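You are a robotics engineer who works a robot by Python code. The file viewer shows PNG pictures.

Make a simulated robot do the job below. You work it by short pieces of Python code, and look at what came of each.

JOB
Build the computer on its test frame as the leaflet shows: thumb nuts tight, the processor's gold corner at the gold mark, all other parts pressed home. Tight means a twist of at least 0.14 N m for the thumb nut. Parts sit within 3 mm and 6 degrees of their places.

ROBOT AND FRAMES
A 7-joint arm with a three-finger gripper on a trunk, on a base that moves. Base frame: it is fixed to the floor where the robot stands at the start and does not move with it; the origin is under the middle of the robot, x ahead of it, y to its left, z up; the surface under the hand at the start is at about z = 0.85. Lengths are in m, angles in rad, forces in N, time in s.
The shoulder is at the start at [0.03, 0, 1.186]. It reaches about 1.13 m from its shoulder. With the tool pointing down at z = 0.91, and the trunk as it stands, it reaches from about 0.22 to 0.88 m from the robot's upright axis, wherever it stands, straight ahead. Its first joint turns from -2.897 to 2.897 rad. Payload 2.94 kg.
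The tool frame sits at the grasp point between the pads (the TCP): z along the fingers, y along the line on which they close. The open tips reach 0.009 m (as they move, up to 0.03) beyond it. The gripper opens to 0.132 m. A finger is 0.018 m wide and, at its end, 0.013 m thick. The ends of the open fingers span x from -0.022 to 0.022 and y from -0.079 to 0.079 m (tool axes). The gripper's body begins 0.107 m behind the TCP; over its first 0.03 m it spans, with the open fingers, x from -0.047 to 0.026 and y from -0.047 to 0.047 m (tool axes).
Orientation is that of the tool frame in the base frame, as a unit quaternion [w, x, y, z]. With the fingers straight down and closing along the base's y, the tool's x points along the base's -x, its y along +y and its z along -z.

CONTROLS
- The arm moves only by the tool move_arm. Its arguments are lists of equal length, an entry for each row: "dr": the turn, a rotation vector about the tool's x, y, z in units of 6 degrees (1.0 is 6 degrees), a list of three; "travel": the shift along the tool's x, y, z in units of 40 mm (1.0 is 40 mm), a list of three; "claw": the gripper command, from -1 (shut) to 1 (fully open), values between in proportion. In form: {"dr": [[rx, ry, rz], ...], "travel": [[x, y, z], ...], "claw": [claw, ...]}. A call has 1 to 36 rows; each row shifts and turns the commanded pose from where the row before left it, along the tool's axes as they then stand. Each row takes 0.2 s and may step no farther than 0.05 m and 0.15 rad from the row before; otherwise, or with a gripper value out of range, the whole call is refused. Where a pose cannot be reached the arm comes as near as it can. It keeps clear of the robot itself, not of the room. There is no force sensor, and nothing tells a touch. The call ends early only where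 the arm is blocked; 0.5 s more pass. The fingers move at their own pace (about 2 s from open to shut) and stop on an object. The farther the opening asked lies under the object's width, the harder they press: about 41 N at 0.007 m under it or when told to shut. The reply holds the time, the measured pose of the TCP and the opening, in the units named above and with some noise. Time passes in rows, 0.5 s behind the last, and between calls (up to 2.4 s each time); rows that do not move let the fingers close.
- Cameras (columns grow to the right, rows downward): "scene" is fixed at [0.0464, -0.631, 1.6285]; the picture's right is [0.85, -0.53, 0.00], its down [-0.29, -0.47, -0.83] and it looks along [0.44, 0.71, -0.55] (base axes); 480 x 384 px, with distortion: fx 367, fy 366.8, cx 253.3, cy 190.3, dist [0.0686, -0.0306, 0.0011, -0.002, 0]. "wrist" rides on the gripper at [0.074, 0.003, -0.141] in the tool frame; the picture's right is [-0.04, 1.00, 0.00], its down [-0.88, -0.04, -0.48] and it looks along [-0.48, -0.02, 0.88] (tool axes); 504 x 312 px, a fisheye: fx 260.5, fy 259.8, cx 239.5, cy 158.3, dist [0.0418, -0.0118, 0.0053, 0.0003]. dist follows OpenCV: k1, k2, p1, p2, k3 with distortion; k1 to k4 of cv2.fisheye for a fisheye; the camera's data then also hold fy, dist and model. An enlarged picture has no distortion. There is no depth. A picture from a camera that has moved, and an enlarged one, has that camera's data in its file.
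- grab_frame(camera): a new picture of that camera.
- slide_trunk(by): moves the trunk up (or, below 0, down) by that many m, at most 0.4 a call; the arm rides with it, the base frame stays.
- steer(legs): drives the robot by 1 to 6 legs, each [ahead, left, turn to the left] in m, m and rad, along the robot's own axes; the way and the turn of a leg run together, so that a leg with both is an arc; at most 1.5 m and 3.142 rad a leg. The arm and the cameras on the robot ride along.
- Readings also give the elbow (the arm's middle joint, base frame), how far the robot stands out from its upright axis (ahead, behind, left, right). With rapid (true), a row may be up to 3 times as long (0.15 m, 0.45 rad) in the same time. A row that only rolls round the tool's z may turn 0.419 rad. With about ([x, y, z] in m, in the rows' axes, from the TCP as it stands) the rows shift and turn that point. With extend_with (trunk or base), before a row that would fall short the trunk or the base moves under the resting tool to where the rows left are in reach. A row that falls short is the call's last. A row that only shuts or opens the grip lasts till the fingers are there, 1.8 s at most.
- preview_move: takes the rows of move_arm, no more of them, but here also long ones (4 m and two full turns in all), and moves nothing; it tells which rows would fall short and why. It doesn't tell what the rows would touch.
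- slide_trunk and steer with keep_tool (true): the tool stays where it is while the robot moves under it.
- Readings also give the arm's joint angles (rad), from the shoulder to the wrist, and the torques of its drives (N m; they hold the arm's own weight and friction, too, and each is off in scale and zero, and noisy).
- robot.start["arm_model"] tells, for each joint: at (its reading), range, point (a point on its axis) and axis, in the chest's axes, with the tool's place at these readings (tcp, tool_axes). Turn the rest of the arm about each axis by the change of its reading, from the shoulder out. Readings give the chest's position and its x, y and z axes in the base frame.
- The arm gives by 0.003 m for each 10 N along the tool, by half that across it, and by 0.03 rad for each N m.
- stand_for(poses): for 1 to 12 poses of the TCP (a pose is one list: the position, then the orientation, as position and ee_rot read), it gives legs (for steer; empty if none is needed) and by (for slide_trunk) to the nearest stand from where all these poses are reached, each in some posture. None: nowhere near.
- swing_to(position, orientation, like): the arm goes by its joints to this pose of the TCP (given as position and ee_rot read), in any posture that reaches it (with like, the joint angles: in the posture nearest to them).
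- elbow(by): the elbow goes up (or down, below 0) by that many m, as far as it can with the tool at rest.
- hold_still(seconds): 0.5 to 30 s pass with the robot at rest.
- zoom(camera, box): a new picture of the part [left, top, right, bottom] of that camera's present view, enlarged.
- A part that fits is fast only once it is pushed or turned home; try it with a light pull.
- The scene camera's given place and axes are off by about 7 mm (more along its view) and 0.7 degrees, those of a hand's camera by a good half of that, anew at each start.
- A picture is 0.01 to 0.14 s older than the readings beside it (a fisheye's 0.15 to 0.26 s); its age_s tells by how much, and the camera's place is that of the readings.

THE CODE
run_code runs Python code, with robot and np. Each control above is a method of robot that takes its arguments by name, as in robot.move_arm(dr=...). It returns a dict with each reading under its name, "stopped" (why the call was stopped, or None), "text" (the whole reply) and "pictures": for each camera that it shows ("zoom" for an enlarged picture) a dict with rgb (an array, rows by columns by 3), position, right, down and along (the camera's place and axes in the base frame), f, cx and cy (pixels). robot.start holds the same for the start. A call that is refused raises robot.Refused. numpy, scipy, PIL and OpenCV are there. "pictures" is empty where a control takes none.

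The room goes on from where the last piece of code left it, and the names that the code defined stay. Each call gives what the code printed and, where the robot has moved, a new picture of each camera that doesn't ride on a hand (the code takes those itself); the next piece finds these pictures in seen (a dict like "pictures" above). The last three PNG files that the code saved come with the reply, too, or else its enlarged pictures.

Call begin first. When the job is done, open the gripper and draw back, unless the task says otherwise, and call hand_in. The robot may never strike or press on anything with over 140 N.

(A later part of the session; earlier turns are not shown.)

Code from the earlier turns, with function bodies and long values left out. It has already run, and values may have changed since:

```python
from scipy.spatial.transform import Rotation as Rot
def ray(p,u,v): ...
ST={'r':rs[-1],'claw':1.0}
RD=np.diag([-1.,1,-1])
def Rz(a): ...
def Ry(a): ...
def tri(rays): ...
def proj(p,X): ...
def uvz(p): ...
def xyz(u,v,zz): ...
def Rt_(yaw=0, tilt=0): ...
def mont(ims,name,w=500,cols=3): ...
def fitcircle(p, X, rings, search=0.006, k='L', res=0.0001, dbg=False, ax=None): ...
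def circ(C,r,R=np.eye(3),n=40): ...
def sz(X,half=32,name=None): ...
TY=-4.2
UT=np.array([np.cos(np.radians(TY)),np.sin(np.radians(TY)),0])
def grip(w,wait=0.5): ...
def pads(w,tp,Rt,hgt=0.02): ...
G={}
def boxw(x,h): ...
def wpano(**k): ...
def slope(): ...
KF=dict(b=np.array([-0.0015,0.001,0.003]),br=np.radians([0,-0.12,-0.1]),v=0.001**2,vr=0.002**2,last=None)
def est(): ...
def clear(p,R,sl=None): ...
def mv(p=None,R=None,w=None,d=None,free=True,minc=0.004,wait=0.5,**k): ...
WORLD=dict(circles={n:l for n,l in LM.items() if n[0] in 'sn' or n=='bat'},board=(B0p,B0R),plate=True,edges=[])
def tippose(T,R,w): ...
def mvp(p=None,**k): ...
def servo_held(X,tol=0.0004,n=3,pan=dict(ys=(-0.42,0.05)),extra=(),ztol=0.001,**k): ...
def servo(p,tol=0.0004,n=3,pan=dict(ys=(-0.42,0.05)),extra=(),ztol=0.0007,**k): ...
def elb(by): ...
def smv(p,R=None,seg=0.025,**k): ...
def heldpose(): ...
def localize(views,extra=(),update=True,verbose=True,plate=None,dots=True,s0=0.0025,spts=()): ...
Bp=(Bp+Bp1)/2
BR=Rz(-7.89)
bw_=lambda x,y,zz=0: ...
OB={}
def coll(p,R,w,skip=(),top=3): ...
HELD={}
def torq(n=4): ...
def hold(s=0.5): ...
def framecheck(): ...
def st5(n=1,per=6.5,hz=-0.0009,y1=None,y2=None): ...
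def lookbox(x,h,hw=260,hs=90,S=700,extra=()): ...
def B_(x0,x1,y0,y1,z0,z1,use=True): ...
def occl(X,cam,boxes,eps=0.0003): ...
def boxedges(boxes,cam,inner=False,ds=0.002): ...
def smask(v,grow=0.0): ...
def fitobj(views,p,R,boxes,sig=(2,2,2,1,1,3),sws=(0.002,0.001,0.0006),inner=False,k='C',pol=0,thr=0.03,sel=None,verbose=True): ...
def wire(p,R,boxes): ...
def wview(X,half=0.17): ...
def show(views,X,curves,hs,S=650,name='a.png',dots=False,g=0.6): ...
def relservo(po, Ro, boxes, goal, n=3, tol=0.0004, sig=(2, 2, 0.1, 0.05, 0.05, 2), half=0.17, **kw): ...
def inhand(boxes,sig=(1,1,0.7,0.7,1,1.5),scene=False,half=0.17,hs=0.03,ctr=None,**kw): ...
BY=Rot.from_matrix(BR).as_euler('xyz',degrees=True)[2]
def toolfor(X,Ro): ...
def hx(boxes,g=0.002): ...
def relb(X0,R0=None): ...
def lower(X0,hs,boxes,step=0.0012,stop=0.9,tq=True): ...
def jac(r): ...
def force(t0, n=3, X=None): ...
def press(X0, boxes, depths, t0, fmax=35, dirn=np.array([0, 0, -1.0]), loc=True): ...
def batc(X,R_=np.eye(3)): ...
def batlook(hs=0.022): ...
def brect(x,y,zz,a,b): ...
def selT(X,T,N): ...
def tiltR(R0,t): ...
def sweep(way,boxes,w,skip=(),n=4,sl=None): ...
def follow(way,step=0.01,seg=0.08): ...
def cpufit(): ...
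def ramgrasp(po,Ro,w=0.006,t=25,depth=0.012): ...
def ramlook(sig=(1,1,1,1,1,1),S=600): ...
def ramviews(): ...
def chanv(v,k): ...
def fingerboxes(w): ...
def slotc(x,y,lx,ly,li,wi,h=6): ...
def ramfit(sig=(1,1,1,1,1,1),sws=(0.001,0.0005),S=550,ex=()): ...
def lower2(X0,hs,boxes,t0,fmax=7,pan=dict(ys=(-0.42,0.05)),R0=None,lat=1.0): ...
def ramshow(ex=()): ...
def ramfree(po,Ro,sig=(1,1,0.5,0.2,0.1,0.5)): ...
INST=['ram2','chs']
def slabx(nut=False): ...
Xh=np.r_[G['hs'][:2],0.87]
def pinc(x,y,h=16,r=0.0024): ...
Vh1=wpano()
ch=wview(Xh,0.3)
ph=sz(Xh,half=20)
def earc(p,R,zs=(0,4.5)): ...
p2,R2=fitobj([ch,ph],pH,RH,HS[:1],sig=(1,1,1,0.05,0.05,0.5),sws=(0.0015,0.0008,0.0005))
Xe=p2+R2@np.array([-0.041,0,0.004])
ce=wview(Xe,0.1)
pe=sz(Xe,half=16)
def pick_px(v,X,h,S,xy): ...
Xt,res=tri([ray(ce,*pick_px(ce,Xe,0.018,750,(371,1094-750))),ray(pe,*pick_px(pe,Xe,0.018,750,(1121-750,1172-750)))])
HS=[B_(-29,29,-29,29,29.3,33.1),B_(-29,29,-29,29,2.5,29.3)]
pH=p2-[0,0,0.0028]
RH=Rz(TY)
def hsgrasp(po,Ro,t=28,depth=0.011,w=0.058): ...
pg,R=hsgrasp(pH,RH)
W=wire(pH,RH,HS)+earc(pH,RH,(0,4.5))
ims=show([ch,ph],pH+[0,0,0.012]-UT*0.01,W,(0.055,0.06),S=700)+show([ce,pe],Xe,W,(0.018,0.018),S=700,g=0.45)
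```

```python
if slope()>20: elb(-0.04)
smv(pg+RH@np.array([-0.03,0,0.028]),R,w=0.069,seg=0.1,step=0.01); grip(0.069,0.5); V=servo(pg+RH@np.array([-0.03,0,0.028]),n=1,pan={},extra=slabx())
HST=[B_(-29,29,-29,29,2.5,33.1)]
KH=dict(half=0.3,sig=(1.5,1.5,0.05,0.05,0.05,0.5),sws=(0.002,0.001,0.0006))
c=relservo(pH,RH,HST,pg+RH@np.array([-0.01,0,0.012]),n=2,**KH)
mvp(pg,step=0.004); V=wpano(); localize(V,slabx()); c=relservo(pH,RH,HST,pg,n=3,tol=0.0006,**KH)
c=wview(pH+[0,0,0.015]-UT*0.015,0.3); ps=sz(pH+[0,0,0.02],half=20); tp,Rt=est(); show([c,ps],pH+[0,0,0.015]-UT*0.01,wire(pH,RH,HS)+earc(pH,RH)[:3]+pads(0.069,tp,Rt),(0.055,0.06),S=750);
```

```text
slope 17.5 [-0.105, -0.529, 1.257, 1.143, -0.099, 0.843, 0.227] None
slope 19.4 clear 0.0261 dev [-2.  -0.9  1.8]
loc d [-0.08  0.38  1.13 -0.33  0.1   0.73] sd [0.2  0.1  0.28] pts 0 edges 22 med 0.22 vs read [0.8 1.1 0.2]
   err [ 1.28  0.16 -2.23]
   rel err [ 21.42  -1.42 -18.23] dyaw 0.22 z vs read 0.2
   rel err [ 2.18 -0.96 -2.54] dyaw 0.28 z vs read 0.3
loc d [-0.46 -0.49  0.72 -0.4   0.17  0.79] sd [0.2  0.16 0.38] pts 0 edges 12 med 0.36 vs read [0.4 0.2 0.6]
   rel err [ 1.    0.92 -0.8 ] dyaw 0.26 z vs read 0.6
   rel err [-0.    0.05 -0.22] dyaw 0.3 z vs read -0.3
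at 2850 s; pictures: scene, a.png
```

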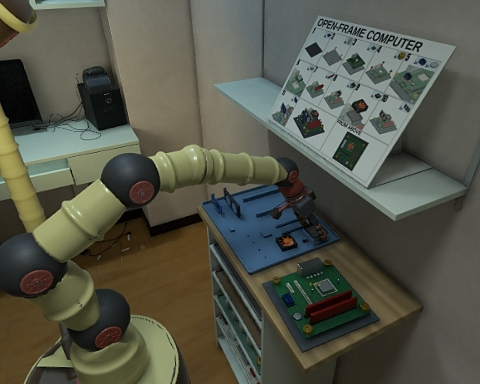

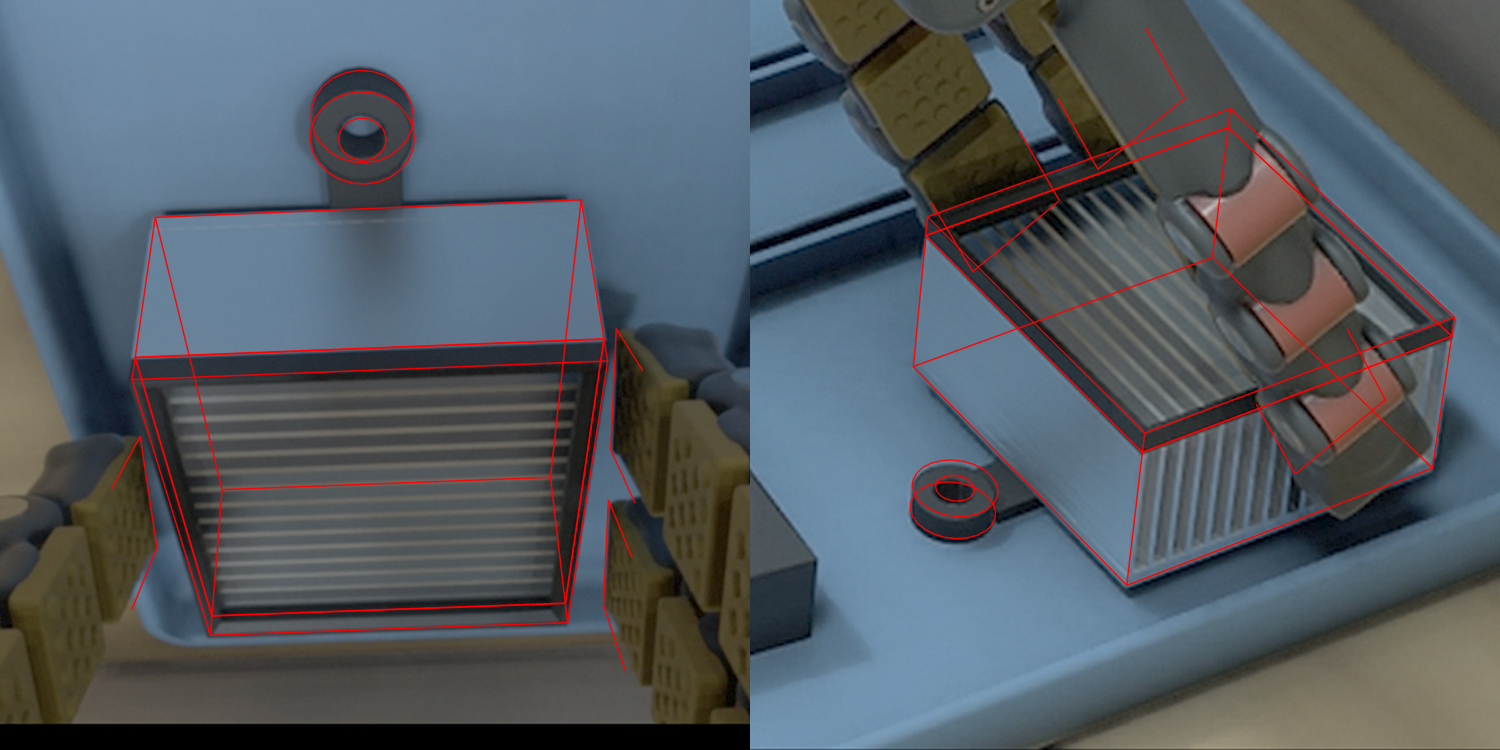

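```python
t0=torq(3); HELD.update(p=Rt.T@(pH-tp),R=Rt.T@RH); o=grip(0.0,1.2); HELD['w']=o; print(o,force(t0).round(1)); del OB['hs']
def hsfit(scene=False,sig=(1,1,0.3,0.5,0.5,0.7),ex=(),S=600):
    po,Ro=heldpose(); X=po+Ro@np.array([-0.012,0,0.015]); vs=[wview(X,0.3)]+([sz(po+[0,0,0.018],half=22)] if scene else [])
    p2,R2=fitobj(vs,po,Ro,HST,sig=sig,sws=(0.0012,0.0006)); tp,Rt=est(); HELD.update(p=Rt.T@(p2-tp),R=Rt.T@R2)
    Xe=p2+R2@np.array([-0.041,0,0.0043]); ce=wview(Xe,0.1); o=fitcircle(ce,Xe,[(0.00285,-1)],0.0012,'L',ax=(R2[:,0],R2[:,1]))
    print('held',(HELD['p']*1000).round(2),'rel tool',np.degrees(Rot.from_matrix((Ry(-28)@RD@HELD['R'])).as_rotvec()).round(2),'open',ST['r']['opening'])
    W=wire(p2,R2,HS)+earc(p2,R2,(0,4.3))+list(ex)
    return show(vs,X,W,(0.05,0.06),S=S,dots=True)+show([ce],Xe,W,(0.016,),S=S,g=0.45)
i0=hsfit(); mvp(d=[0,0,0.004],step=0.0015); hold(3); print(force(t0).round(1)); i1=hsfit(); hold(4); i1=hsfit(scene=True); mont(i1,'a.png',w=600)
```

```text
0.0576 [ 0.1  0.  -1. ]
obj d [-1.43 -0.33  1.7  -0.04 -0.28 -0.25] sd [0.12 0.07 0.1  0.13 0.16 0.11] n [93] med 0.17
held [15.19  0.07 45.31] rel tool [ 0.16 -0.27 -0.23] open 0.0576
[ 0.3  0.1 -1.6]
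obj d [-0.51 -0.16 -0.29 -0.1   1.48 -0.26] sd [0.12 0.08 0.1  0.15 0.17 0.12] n [92] med 0.34
held [15.77 -0.09 45.33] rel tool [ 0.07  1.21 -0.49] open 0.0576
obj d [ 0.52 -0.3  -0.53 -0.3  -0.44 -0.31] sd [0.09 0.07 0.07 0.15 0.15 0.11] n [90, 78] med 0.73
held [15.58 -0.39 46.05] rel tool [-0.24  0.77 -0.8 ] open 0.0576
at 2865 s; pictures: scene, a.png
```

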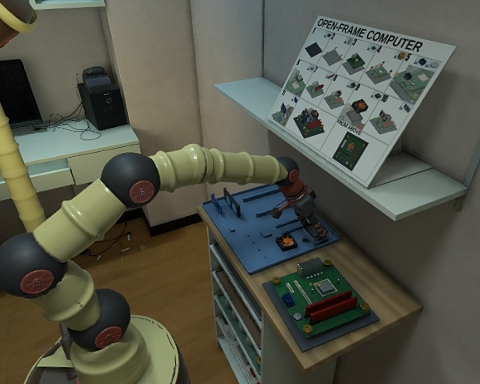

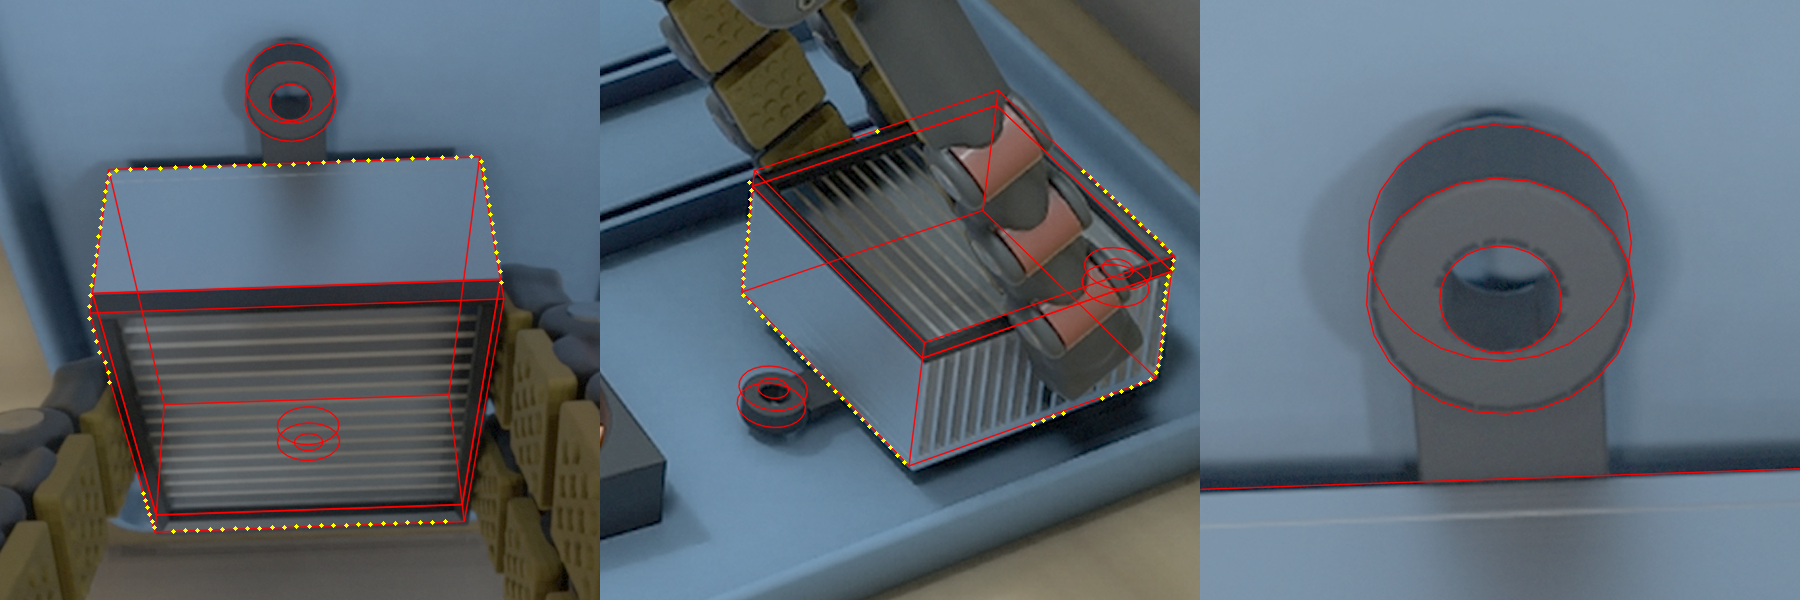

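```python
HSE=HST+[B_(-47.6,47.6,-6.6,6.6,0,4.3,False)]
po,Ro=heldpose(); X0=bw_(30,14,0)
way=[(po+[0,0,0.006],Ro),(po-UT*0.014+[0,0,0.019],Ro),(xyz(0.60,0.0887,0.922),Ro),(bw_(30,70,47),BR),(X0+[0,0,0.044],BR),(X0+[0,0,0.024],BR)]
sweep(way,HSE,0.058)
follow(way[:2],step=0.004); follow(way[2:5],step=0.012,seg=0.12)
if slope()>22: elb(-0.04)
KF['v']=0.002**2; KF['vr']=0.003**2; V=servo_held(way[4][0],extra=hx(HSE),n=1,pan={})
follow(way[5:],step=0.005); V=servo_held(way[5][0],extra=hx(HSE),n=1,pan={})
PINS=pinc(-11,14,15.7,0.0025)+pinc(71,14,15.7,0.0025)
ims=hsfit(scene=True,ex=PINS,sig=(1,1,1,0.7,1,0.7)); print(relb(X0)); mont(ims,'a.png',w=600)
```

```text
fingers (11.0, 'rimR') part (4.1, 'trayfloor') shelf 9
fingers (18.7, 'rimR') part (11.9, 'trayfloor') shelf 9
fingers (33.1, 'rimR') part (12.7, 'fan') shelf 9
fingers (25.2, 'io') part (14.4, 'io') shelf 9
fingers (22.8, 'io') part (14.3, 'io') shelf 9
fingers (13.3, 'ram1') part (8.0, 'pinB') shelf 9
slope 21.6 clear 0.0194 dev [-0.8 -0.3 -1. ]
slope 20.5 clear 0.0162 dev [ 0.8 -0.8 -0. ]
slope 16.3 clear 0.0552 dev [-1.1 -0.1 -1.1]
!! reading off by [-5.2  0.3 -3.4]
slope 16.8 clear 0.0742 dev [-5.2  0.3 -3.4]
slope 18.2 clear 0.0757 dev [-0.6  0.2 -2.3]
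loc d [-0.79 -0.51  0.43 -1.7  -1.6  -1.97] sd [0.16 0.08 0.1 ] pts 12 edges 36 med 0.13 vs read [-0.6 -0.6  1.2]
   err [1.14 0.5  1.1 ]
slope 20.4 clear 0.0896 dev [ 0.6  0.6 -1. ]
loc d [ 0.09  0.74  0.1   0.31 -0.25  0.75] sd [0.09 0.06 0.08] pts 12 edges 25 med 0.16 vs read [-0.3  0.3  0.9]
   err [-0.27 -0.98  0.16]
obj d [ 0.13  0.42  0.72  0.37 -0.9   0.59] sd [0.06 0.06 0.05 0.12 0.12 0.08] n [92, 94] med 0.39
held [15.12  0.03 45.48] rel tool [ 0.13 -0.13 -0.21] open 0.0576
(array([ 0.29,  1.45, 24.56]), array([ 0.48, -0.93,  0.66]))
at 2879 s; pictures: scene, a.png
```

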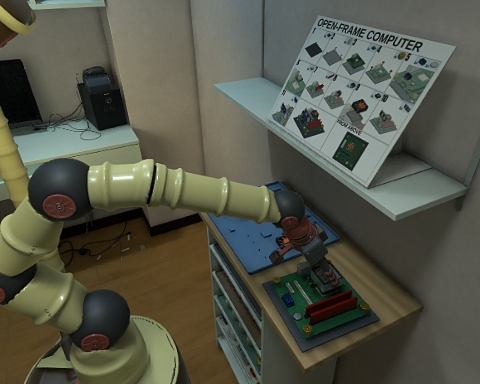

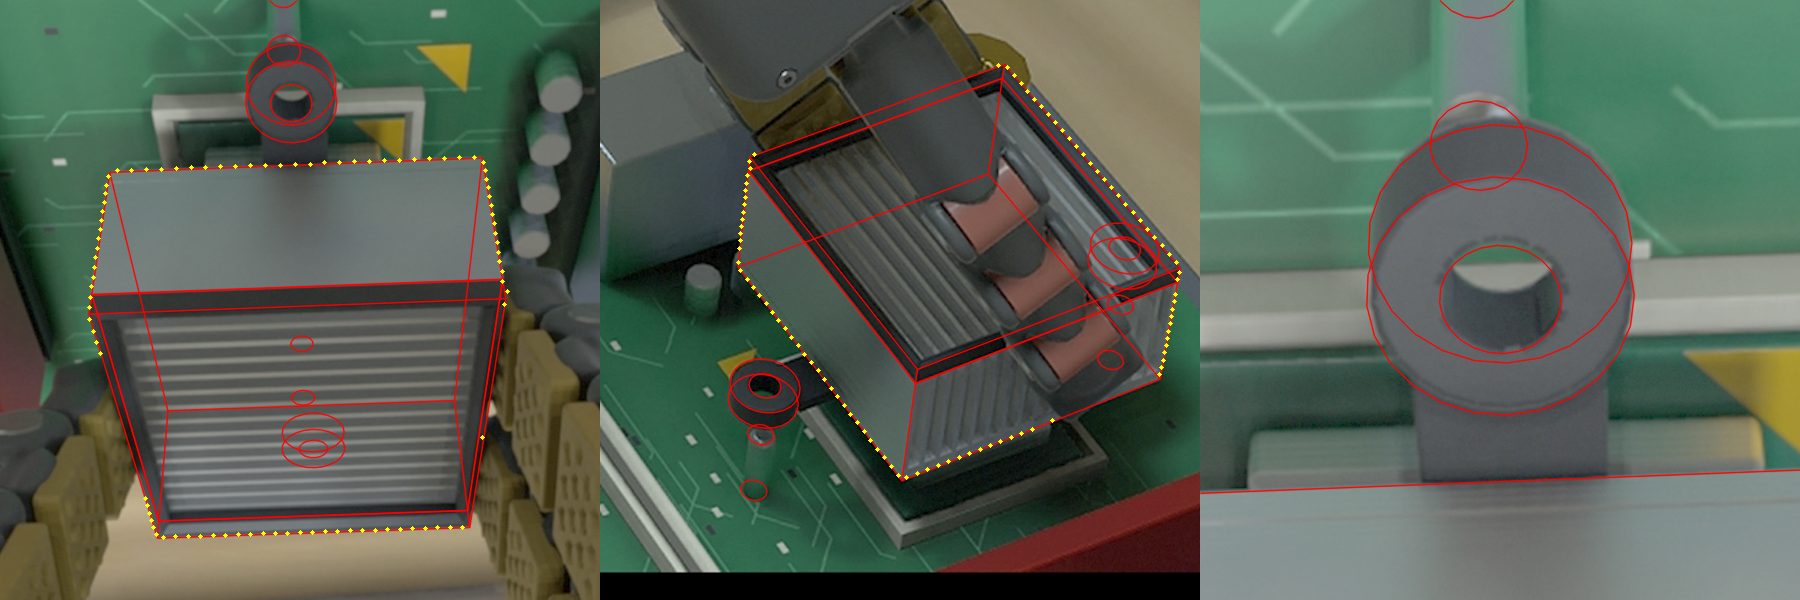

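```python
X0=bw_(30.1,14,0)
p,R=toolfor(X0+[0,0,0.019],BR); mv(p,R,step=0.002); V=servo_held(X0+[0,0,0.018],extra=hx(HSE),n=1,pan={}); print(relb(X0))
p,R=toolfor(X0+[0,0,0.0178],BR); mv(p,R,step=0.002); V=servo_held(X0+[0,0,0.0175],extra=hx(HSE),n=3,tol=0.00035,ztol=0.001,pan={}); print(relb(X0)); t0=torq(4)
ok=lower2(X0,[0.0155,0.014,0.012],HSE,t0,pan={},lat=0.7)
def hsshow(ex=()):
    po,Ro=heldpose(); X=po+Ro@np.array([-0.012,0,0.015]); Xe=po+Ro@np.array([-0.041,0,0.0043]); W=wire(po,Ro,HS)+earc(po,Ro,(0,4.3))[:3]+list(ex)
    mont(show([sz(po+[0,0,0.018],half=24)],X,W,(0.06,),S=600)+show([sz(Xe,half=16),wview(Xe,0.1)],Xe,[],(0.018,0.016),S=600,g=0.45),'a.png',w=600)
hsshow()
```

```text
loc d [ 0.15  0.26 -0.36  0.51 -0.39  1.07] sd [0.07 0.06 0.08] pts 12 edges 24 med 0.14 vs read [-1.   0.3 -0.2]
   err [-0.36 -0.35 -0.62]
(array([ 0.33,  0.43, 18.62]), array([ 0.09, -0.02,  0.12]))
loc d [ 0.01  0.25 -0.16  0.58 -0.38  1.14] sd [0.07 0.06 0.08] pts 12 edges 24 med 0.19 vs read [-0.2  1.2 -0.8]
   err [-0.07 -0.23 -0.2 ]
(array([ 0.06,  0.27, 17.7 ]), array([ 0.09, -0.02,  0.12]))
   err [ 0.19  0.23 -0.18]
h 15.5 [-0.14 -0.23 15.68] [ 0.12 -0.02  0.15] [ 0.4  0.2 -0.3] 0.0576
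   err [-0.8   0.03 -0.65]
h 14.0 [ 0.81  0.11 14.65] [ 0.15 -0.04  0.17] [-0.3 -0.1  0.2] 0.0576
   err [-0.07 -0.1   0.34]
h 12.0 [ 0.07  0.12 11.66] [ 0.17 -0.05  0.18] [ 0.6  0.1 -0.5] 0.0576
at 2890 s; pictures: scene, a.png
```

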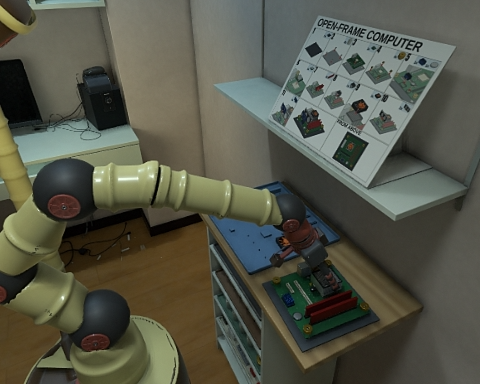

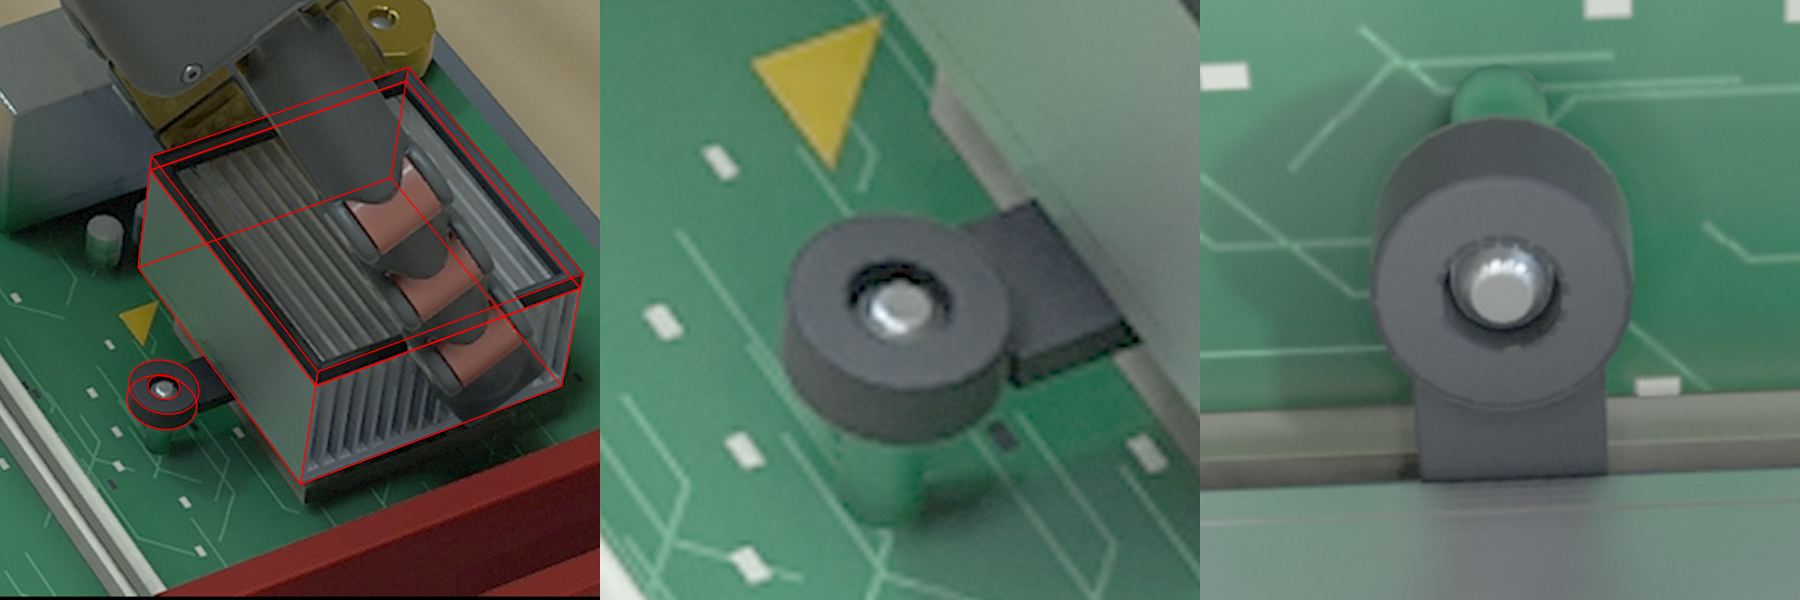

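```python
ok=lower2(X0,[0.010,0.0085,0.007,0.0058],HSE,t0,pan={},lat=0.5,fmax=5)
dn=press(X0,HSE,[0.002,0.004,0.007,0.009],t0,fmax=18)
dn2=press(X0,HSE,[dn,dn+0.002,dn+0.0035,dn+0.005],t0,dirn=np.array([0,0,1.]),fmax=6)
mvp(d=[0,0,dn-dn2+0.0005],step=0.0015,free=False); print(force(t0).round(1))
hsshow()
```

```text
err [ 0.14  0.05 -0.71]
h 10.0 [-0.11 -0.06 10.72] [ 0.19 -0.07  0.19] [ 0.4  0.1 -0.1] 0.0576
   err [-0.36  0.08 -0.96]
h 8.5 [ 0.38 -0.01  9.46] [ 0.08 -0.11  0.07] [ 0.4 -2.7  1.4] 0.0576
   err [-0.38  0.11 -2.43]
h 7.0 [ 0.41 -0.04  9.42] [ 0.   -0.14  0.01] [0.8 0.1 5.1] 0.0576
d 2.0 F [ 2.4 -1.   9.6] [ 0.39 -0.05  9.49] 0.0576
d 4.0 F [ 1.3 -1.2 12.8] [ 0.47 -0.05  9.44] 0.0576
!! reading off by [0.6 0.5 6.3]
d 7.0 F [-0.1 -0.8 17.7] [ 0.61 -0.04  9.36] 0.0576
!! reading off by [0.6 0.5 8.2]
d 9.0 F [ 0.3 -1.  20.5] [ 0.74 -0.05  9.27] 0.0576
d 9.0 F [ 2.7 -1.8  6.3] [ 0.73 -0.05  9.29] 0.0576
[ 2.  -1.2  7.3]
at 2913 s; pictures: scene, a.png
```

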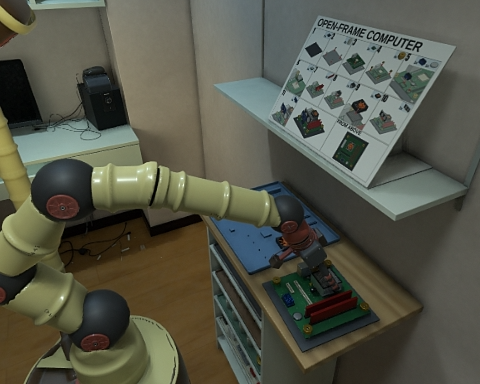

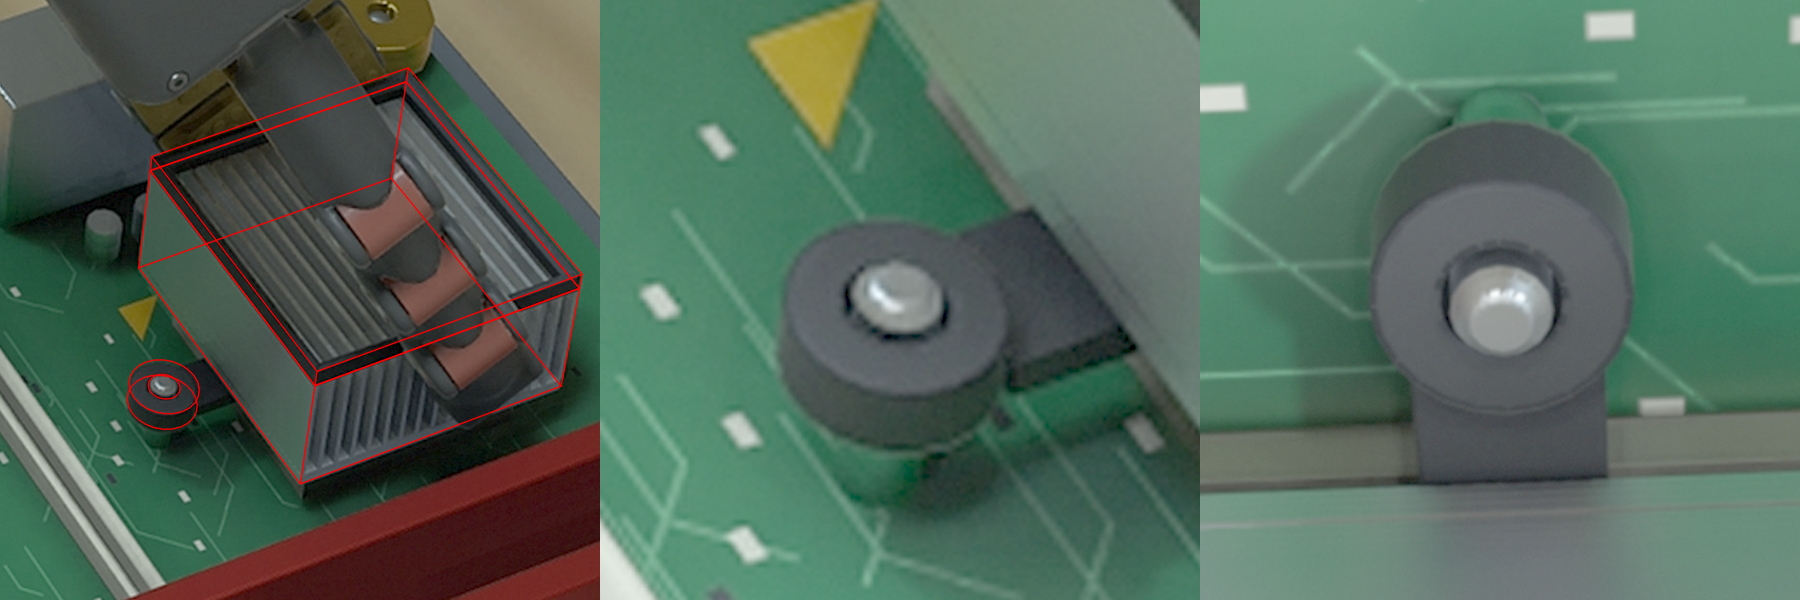

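```python
def pull(X0,boxes,t0,fpull=5,maxd=0.012,step=0.0015):
    done=0; neutral=None
    while done<maxd:
        press(X0,boxes,[step],t0,dirn=np.array([0,0,1.]),fmax=99); done+=step; F=force(t0,2)
        if neutral is None and F[2]<1: neutral=done
        if F[2]<-fpull or (neutral is not None and done-neutral>=0.0044): break
    if neutral is not None: mvp(d=[0,0,neutral-done-0.0005],step=0.0015,free=False)
    print('after',force(t0).round(1))
pull(X0,HSE,t0,fpull=6)
hsshow()
```

```text
d 1.5 F [ 3.1 -1.3  4.4] [ 0.72 -0.05  9.28] 0.0576
d 1.5 F [ 3.7 -1.5  2.2] [ 0.72 -0.04  9.29] 0.0576
d 1.5 F [5.9 0.1 0.7] [ 0.7  -0.05  9.3 ] 0.0576
!! reading off by [ 0.5  0.5 -7.2]
d 1.5 F [ 5.  -2.  -2.2] [ 0.66 -0.03  9.32] 0.0576
!! reading off by [ 0.6  0.5 -8.6]
d 1.5 F [ 7.5  0.2 -5.2] [ 0.56 -0.03  9.37] 0.0576
!! reading off by [  0.6   0.5 -10.1]
d 1.5 F [ 8.1  0.1 -8.3] [ 0.46 -0.02  9.43] 0.0576
after [ 6.3 -0.1 -0.8]
at 2937 s; pictures: scene, a.png
```

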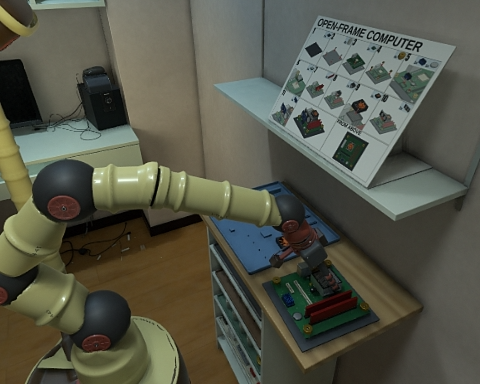

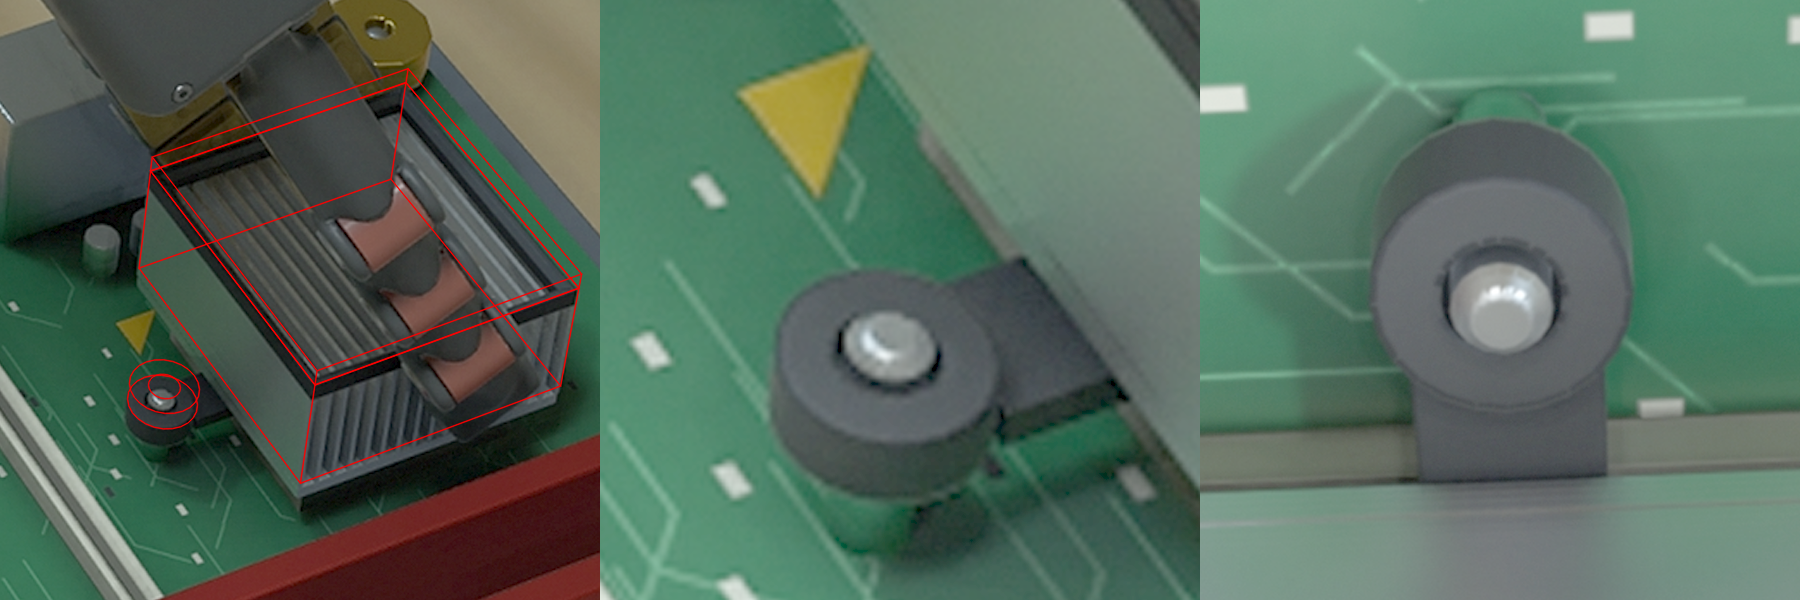

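```python
grip(0.067,0.8); HELD.clear(); KF['b']=KF['b']+(np.mean([np.array(hold()['position']) for i in range(3)],0)-est()[0]); KF['v']=0.0015**2
pHS=bw_(30,14,9.3); OB['hs']=('b',pHS+[0,0,0.0166],BR.copy(),np.array([0.029,0.029,0.0166])); INST.append('hs'); WORLD['edges']=[f for f in WORLD['edges'] if f.nm!='Bsock']
mvp(d=[0,0,0.012],step=0.004,free=False); mvp(d=[0,0,0.022],step=0.008)
R=Rt_(BY-TY,12); smv(tippose(bw_(25,14,68),R,0.09),R,w=0.09,seg=0.1); grip(0.09,0.5)
KF['v']=0.002**2; KF['vr']=0.004**2; V=wpano(); localize(V,slabx()); framecheck()
c=wview(pHS+[0,0,0.03],0.3); ps=sz(pHS+[0,0,0.02],half=24); p2,R2=fitobj([c,ps],pHS,BR,HST,sig=(1,1,1,0.5,0.5,0.5),sws=(0.0012,0.0006)); print((p2-Bp)@BR*1000)
RIM=[brect(30,14,42.4,58,58),brect(30,14,39,52.6,52.6)]
ims=show([c,ps],pHS+[0,0,0.028],RIM,(0.045,0.05),S=700); mont(ims,'a.png',w=700,cols=2)
```

```text
slope 15.2 clear 0.0243 dev [ 1.4 -0.6 -0.5]
loc d [ 0.62  1.76  0.98 -2.23  0.17 -0.02] sd [0.13 0.09 0.09] pts 16 edges 64 med 0.2 vs read [-0.3 -0.2  0.7]
scene shift [-0.1   -0.159 -0.006] n 44 med 0.39
obj d [ 0.25 -0.04  0.17 -0.17 -0.14 -0.09] sd [0.05 0.06 0.05 0.13 0.15 0.06] n [128, 91] med 0.28
[30.2473 13.9575  9.4709]
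at 2947 s; pictures: scene, a.png
```

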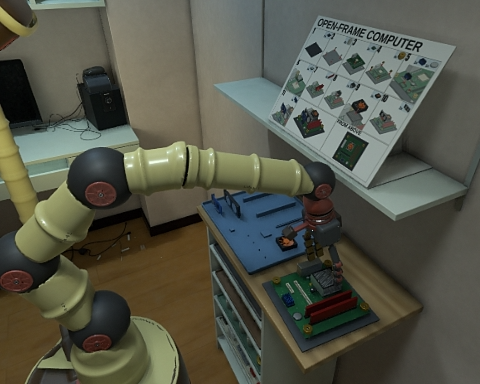

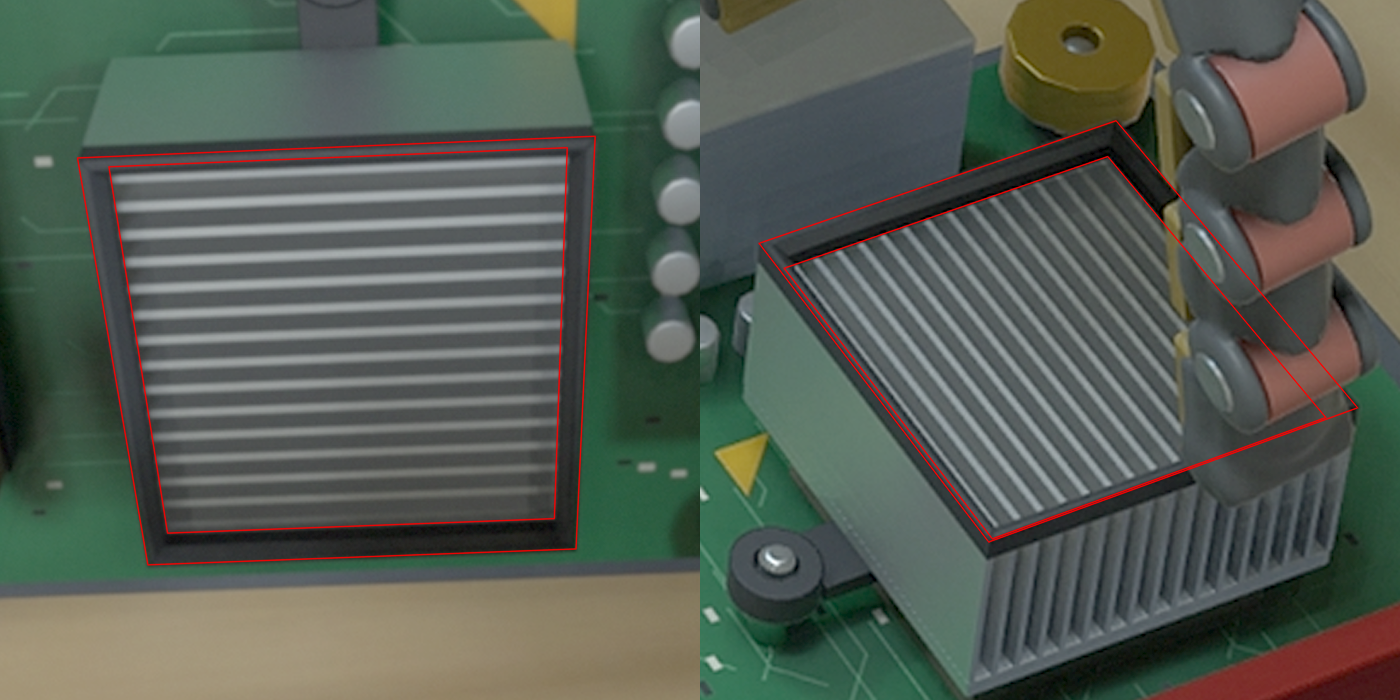

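```python
FAN=[B_(-26,26,-26,26,0,16)]
pF=np.r_[G['fan'][:2],0.8528]; RF=Rz(G['fan'][3]); R=RF@Ry(-11)@RD
smv(tippose(xyz(0.55,0.02,0.95),R,0.08),R,seg=0.15,w=0.08); smv(tippose(pF+[0,0,0.04]-UT*0.015,R,0.08),R,seg=0.06)
if slope()>20: elb(-0.03)
KF['v']=0.002**2; KF['vr']=0.003**2; V=wpano(); localize(V,slabx())
c=wview(pF+[0,0,0.01],0.3); ps=sz(pF+[0,0,0.01],half=20); p2,R2=fitobj([c,ps],pF,RF,FAN,sig=(1,1,1,0.05,0.05,1),sws=(0.0015,0.0008,0.0006)); print(uvz(p2),Rot.from_matrix(R2).as_euler('xyz',degrees=True))
show([c,ps],pF+[0,0,0.008],wire(p2,R2,FAN),(0.045,0.05),S=750,dots=True);
```

```text
slope 13.9 clear 0.0351 dev [ 1.7 -1.1  4.1]
slope 21.0 clear 0.0218 dev [2.1 1.7 1.5]
slope 17.8 [-0.138, -0.429, 1.183, 1.121, -0.063, 1.08, 0.333] None
loc d [-0.49  0.75  1.97  0.07  0.31 -0.82] sd [0.44 0.2  0.49] pts 0 edges 22 med 0.19 vs read [-0.9  0.6  2.5]
obj d [-0.32  0.09  0.13 -0.   -0.01 -0.19] sd [0.07 0.03 0.12 0.05 0.05 0.07] n [112, 38] med 0.45
[0.5872 0.1038 0.8529] [-0.0035 -0.006  -9.6704]
at 2953 s; pictures: scene, a.png
```

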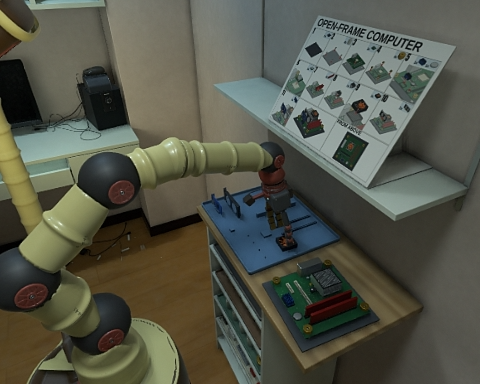

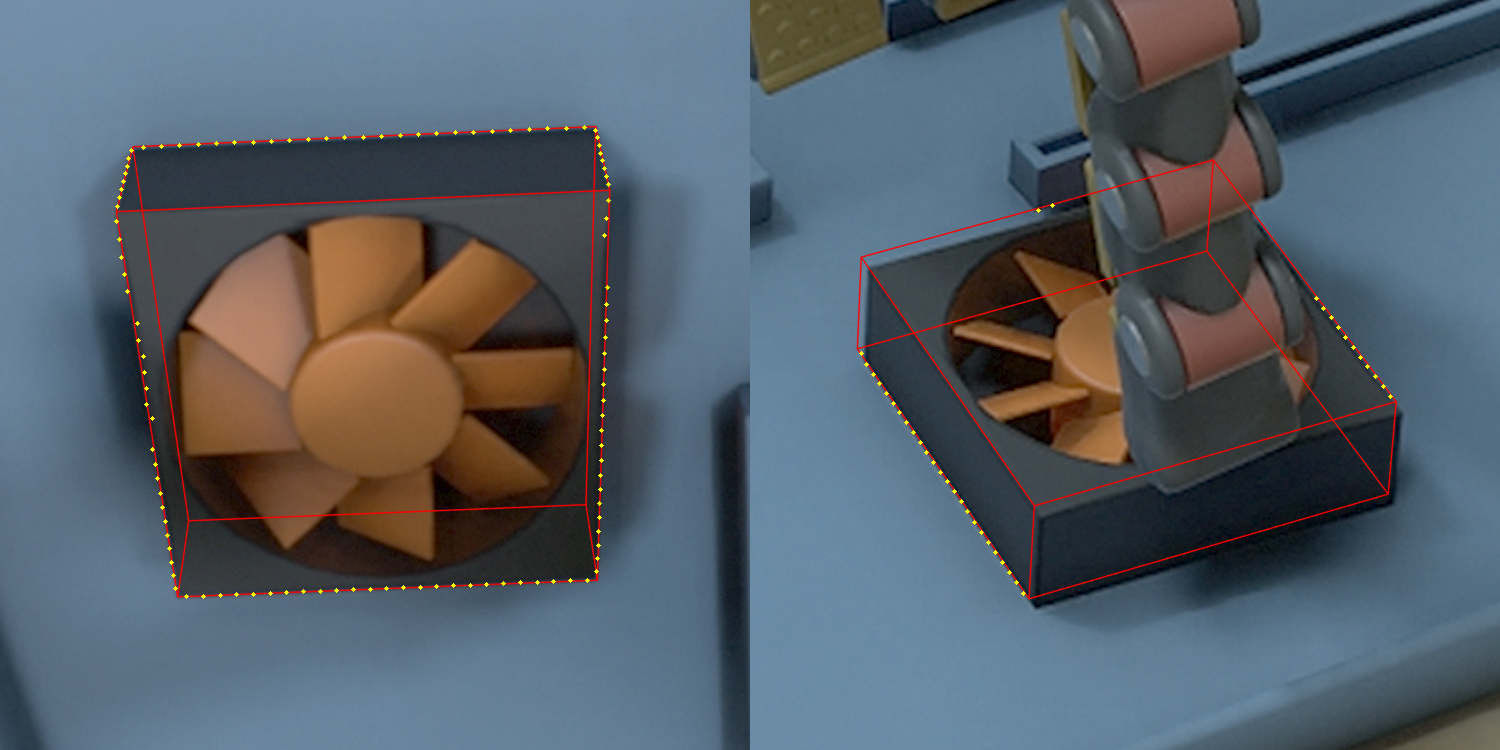

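```python
pF,RF=p2.copy(),Rz(-9.67); R=RF@Ry(-11)@RD; pg=tippose(pF+RF@np.array([0.0006,0,0.016-0.0058])-R[:,1]*0.0002,R,0.052)
print(coll(pg,R,0.062,skip=('fan',)),clear(pg,R,22),clear(pg+[0,0,0.012],R,22))
KFN=dict(half=0.3,sig=(1.5,1.5,0.05,0.05,0.05,0.5),sws=(0.002,0.001,0.0006))
mv(pg+[0,0,0.012],R,w=0.062,step=0.006); grip(0.062,0.5); V=servo(pg+[0,0,0.012],n=1,pan={},extra=slabx())
mvp(pg,step=0.004)
for i in range(3):
    c=wview(pF+[0,0,0.01],0.3); q,Rq=fitobj([c],pF,RF,FAN,sig=(1.5,1.5,1.5,0.05,0.05,0.5),sws=(0.002,0.001,0.0006)); e=pg+(q-pF)-est()[0]; print((e*1000).round(2))
    if np.linalg.norm(e[:2])<0.0008 and abs(e[2])<0.0006: break
    if i<2: mvp(d=e*0.85)
ps=sz(pF+[0,0,0.01],half=20); tp,Rt=est(); i0=show([c,ps],pF+[0,0,0.008],wire(q,Rq,FAN)+pads(0.062,tp,Rt),(0.05,0.055))
t0=torq(3); HELD.update(p=Rt.T@(q-tp),R=Rt.T@RF); o=grip(0.0,1.2); HELD['w']=o; print(o,force(t0).round(1)); del OB['fan']; WORLD['edges']=[f for f in WORLD['edges'] if f.nm!='fan']
KI=dict(sig=(1,1,1,0.3,0.3,0.7),half=0.3,hs=0.05,sws=(0.0012,0.0006))
inhand(FAN,**KI); mvp(d=[0,0,0.004],step=0.0015); hold(3); inhand(FAN,**KI); hold(3); i1=inhand(FAN,**KI); mont(i0+i1,'a.png',w=560)
```

```text
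[(5.1, 'holdA'), (5.8, 'trayfloor'), (9.5, 'cpuped')] 0.024403079339606455 0.01674238331371533
loc d [-0.01  0.65  0.68  0.22  0.08 -0.23] sd [0.28 0.11 0.34] pts 0 edges 20 med 0.09 vs read [0.5 2.1 0. ]
   err [ 0.32  0.32 -1.13]
obj d [ 0.23 -1.11 -0.95  0.   -0.    0.08] sd [0.07 0.03 0.11 0.05 0.05 0.08] n [111] med 0.2
[ 0.08 -1.17 -1.03]
obj d [ 0.29 -1.11 -1.21  0.    0.    0.08] sd [0.07 0.03 0.11 0.05 0.05 0.08] n [110] med 0.17
[ 0.15  0.09 -0.1 ]
0.0513 [ 0.2 -0.3  2.1]
obj d [-0.48 -0.37  0.15 -0.15  0.15 -0.26] sd [0.1  0.06 0.16 0.2  0.22 0.11] n [80] med 0.11
held [ 2.9  -0.07 40.19] world rpy [-0.15  0.15 -9.93] open 0.0513
obj d [-0.21  0.07  0.27 -0.02 -0.31  0.  ] sd [0.11 0.06 0.16 0.2  0.23 0.12] n [82] med 0.29
held [ 3.05  0.   39.88] world rpy [-0.16 -0.13 -9.82] open 0.0513
obj d [ 0.05 -0.   -0.08  0.02 -0.21  0.02] sd [0.11 0.06 0.16 0.2  0.23 0.12] n [81] med 0.27
held [ 3.02  0.   39.97] world rpy [-0.13 -0.34 -9.79] open 0.0513
at 2972 s; pictures: scene, a.png
```

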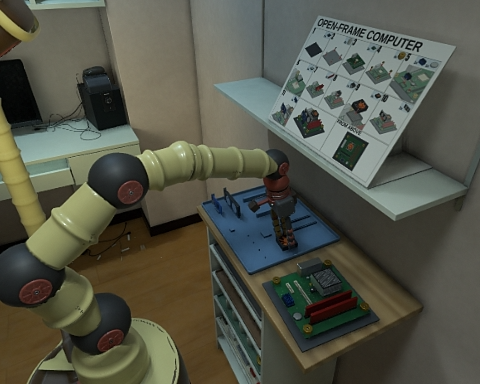

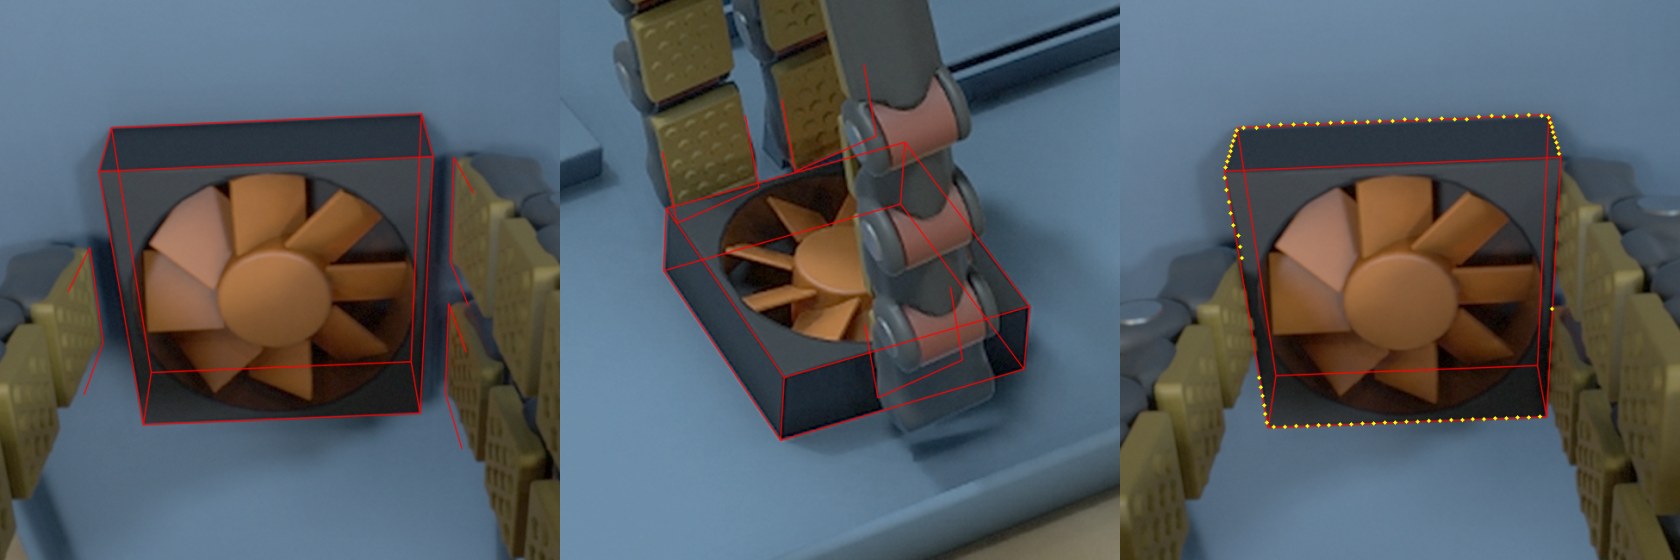

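```python
po,Ro=heldpose(); XF=bw_(30.1,14,39)
way=[(po+[0,0,0.01]-UT*0.003,Ro),(xyz(0.55,0.10,0.895),Ro),(xyz(0.55,0.05,0.932),Ro),(XF+[0,0,0.018],BR),(XF+[0,0,0.008],BR)]
sweep(way,FAN,0.052)
follow(way[:1],step=0.004); follow(way[1:4],step=0.012,seg=0.06)
if slope()>20: elb(-0.03)
KF['v']=0.002**2; KF['vr']=0.003**2; V=servo_held(way[3][0],extra=hx(FAN),n=1,pan={})
follow(way[4:],step=0.004); V=servo_held(way[4][0],extra=hx(FAN),n=1,pan={})
ims=inhand(FAN,sig=(1,1,1,0.5,0.7,0.7),half=0.3,hs=0.05,sws=(0.0012,0.0006),scene=True); print(relb(XF))
po,Ro=heldpose(); show([wview(po,0.3),sz(po,half=22)],po,wire(po,Ro,FAN)+RIM,(0.045,0.05),S=750);
```

```text
fingers (10.3, 'trayfloor') part (5.1, 'trayfloor') shelf 9
fingers (22.9, 'cpuped') part (18.5, 'trayfloor') shelf 9
fingers (44.9, 'rimR') part (41.5, 'rimR') shelf 9
fingers (19.7, 'hs') part (14.5, 'hs') shelf 9
fingers (9.7, 'hs') part (4.5, 'hs') shelf 9
slope 19.1 clear 0.0189 dev [-0.  -1.   0.1]
slope 17.7 clear 0.0431 dev [-0.5  1.3  0.9]
slope 14.7 clear 0.0387 dev [-0.6 -0.8 -0.7]
slope 14.5 clear 0.0147 dev [-0.7 -0.2 -1. ]
loc d [-0.08 -0.5  -0.29  1.65 -0.5  -1.13] sd [0.18 0.09 0.12] pts 14 edges 65 med 0.2 vs read [ 0.2 -0.4  0.1]
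   err [0.52 0.54 0.92]
slope 15.3 clear 0.015 dev [ 0.3 -0.2 -0.3]
loc d [-0.24  0.64  0.01  0.54 -0.26 -1.19] sd [0.1  0.07 0.1 ] pts 14 edges 64 med 0.18 vs read [-0.5  0.8  0.2]
   err [ 0.2  -0.72  0.04]
obj d [ 0.1  -0.02 -0.11 -0.39  0.19 -0.34] sd [0.07 0.06 0.1  0.21 0.19 0.12] n [76, 50] med 0.35
held [ 2.94 -0.02 40.09] world rpy [-0.14  0.15 -8.69] open 0.0513
(array([-0.19,  0.67,  7.85]), array([-0.22,  0.22, -0.38]))
at 2985 s; pictures: scene, a.png
```

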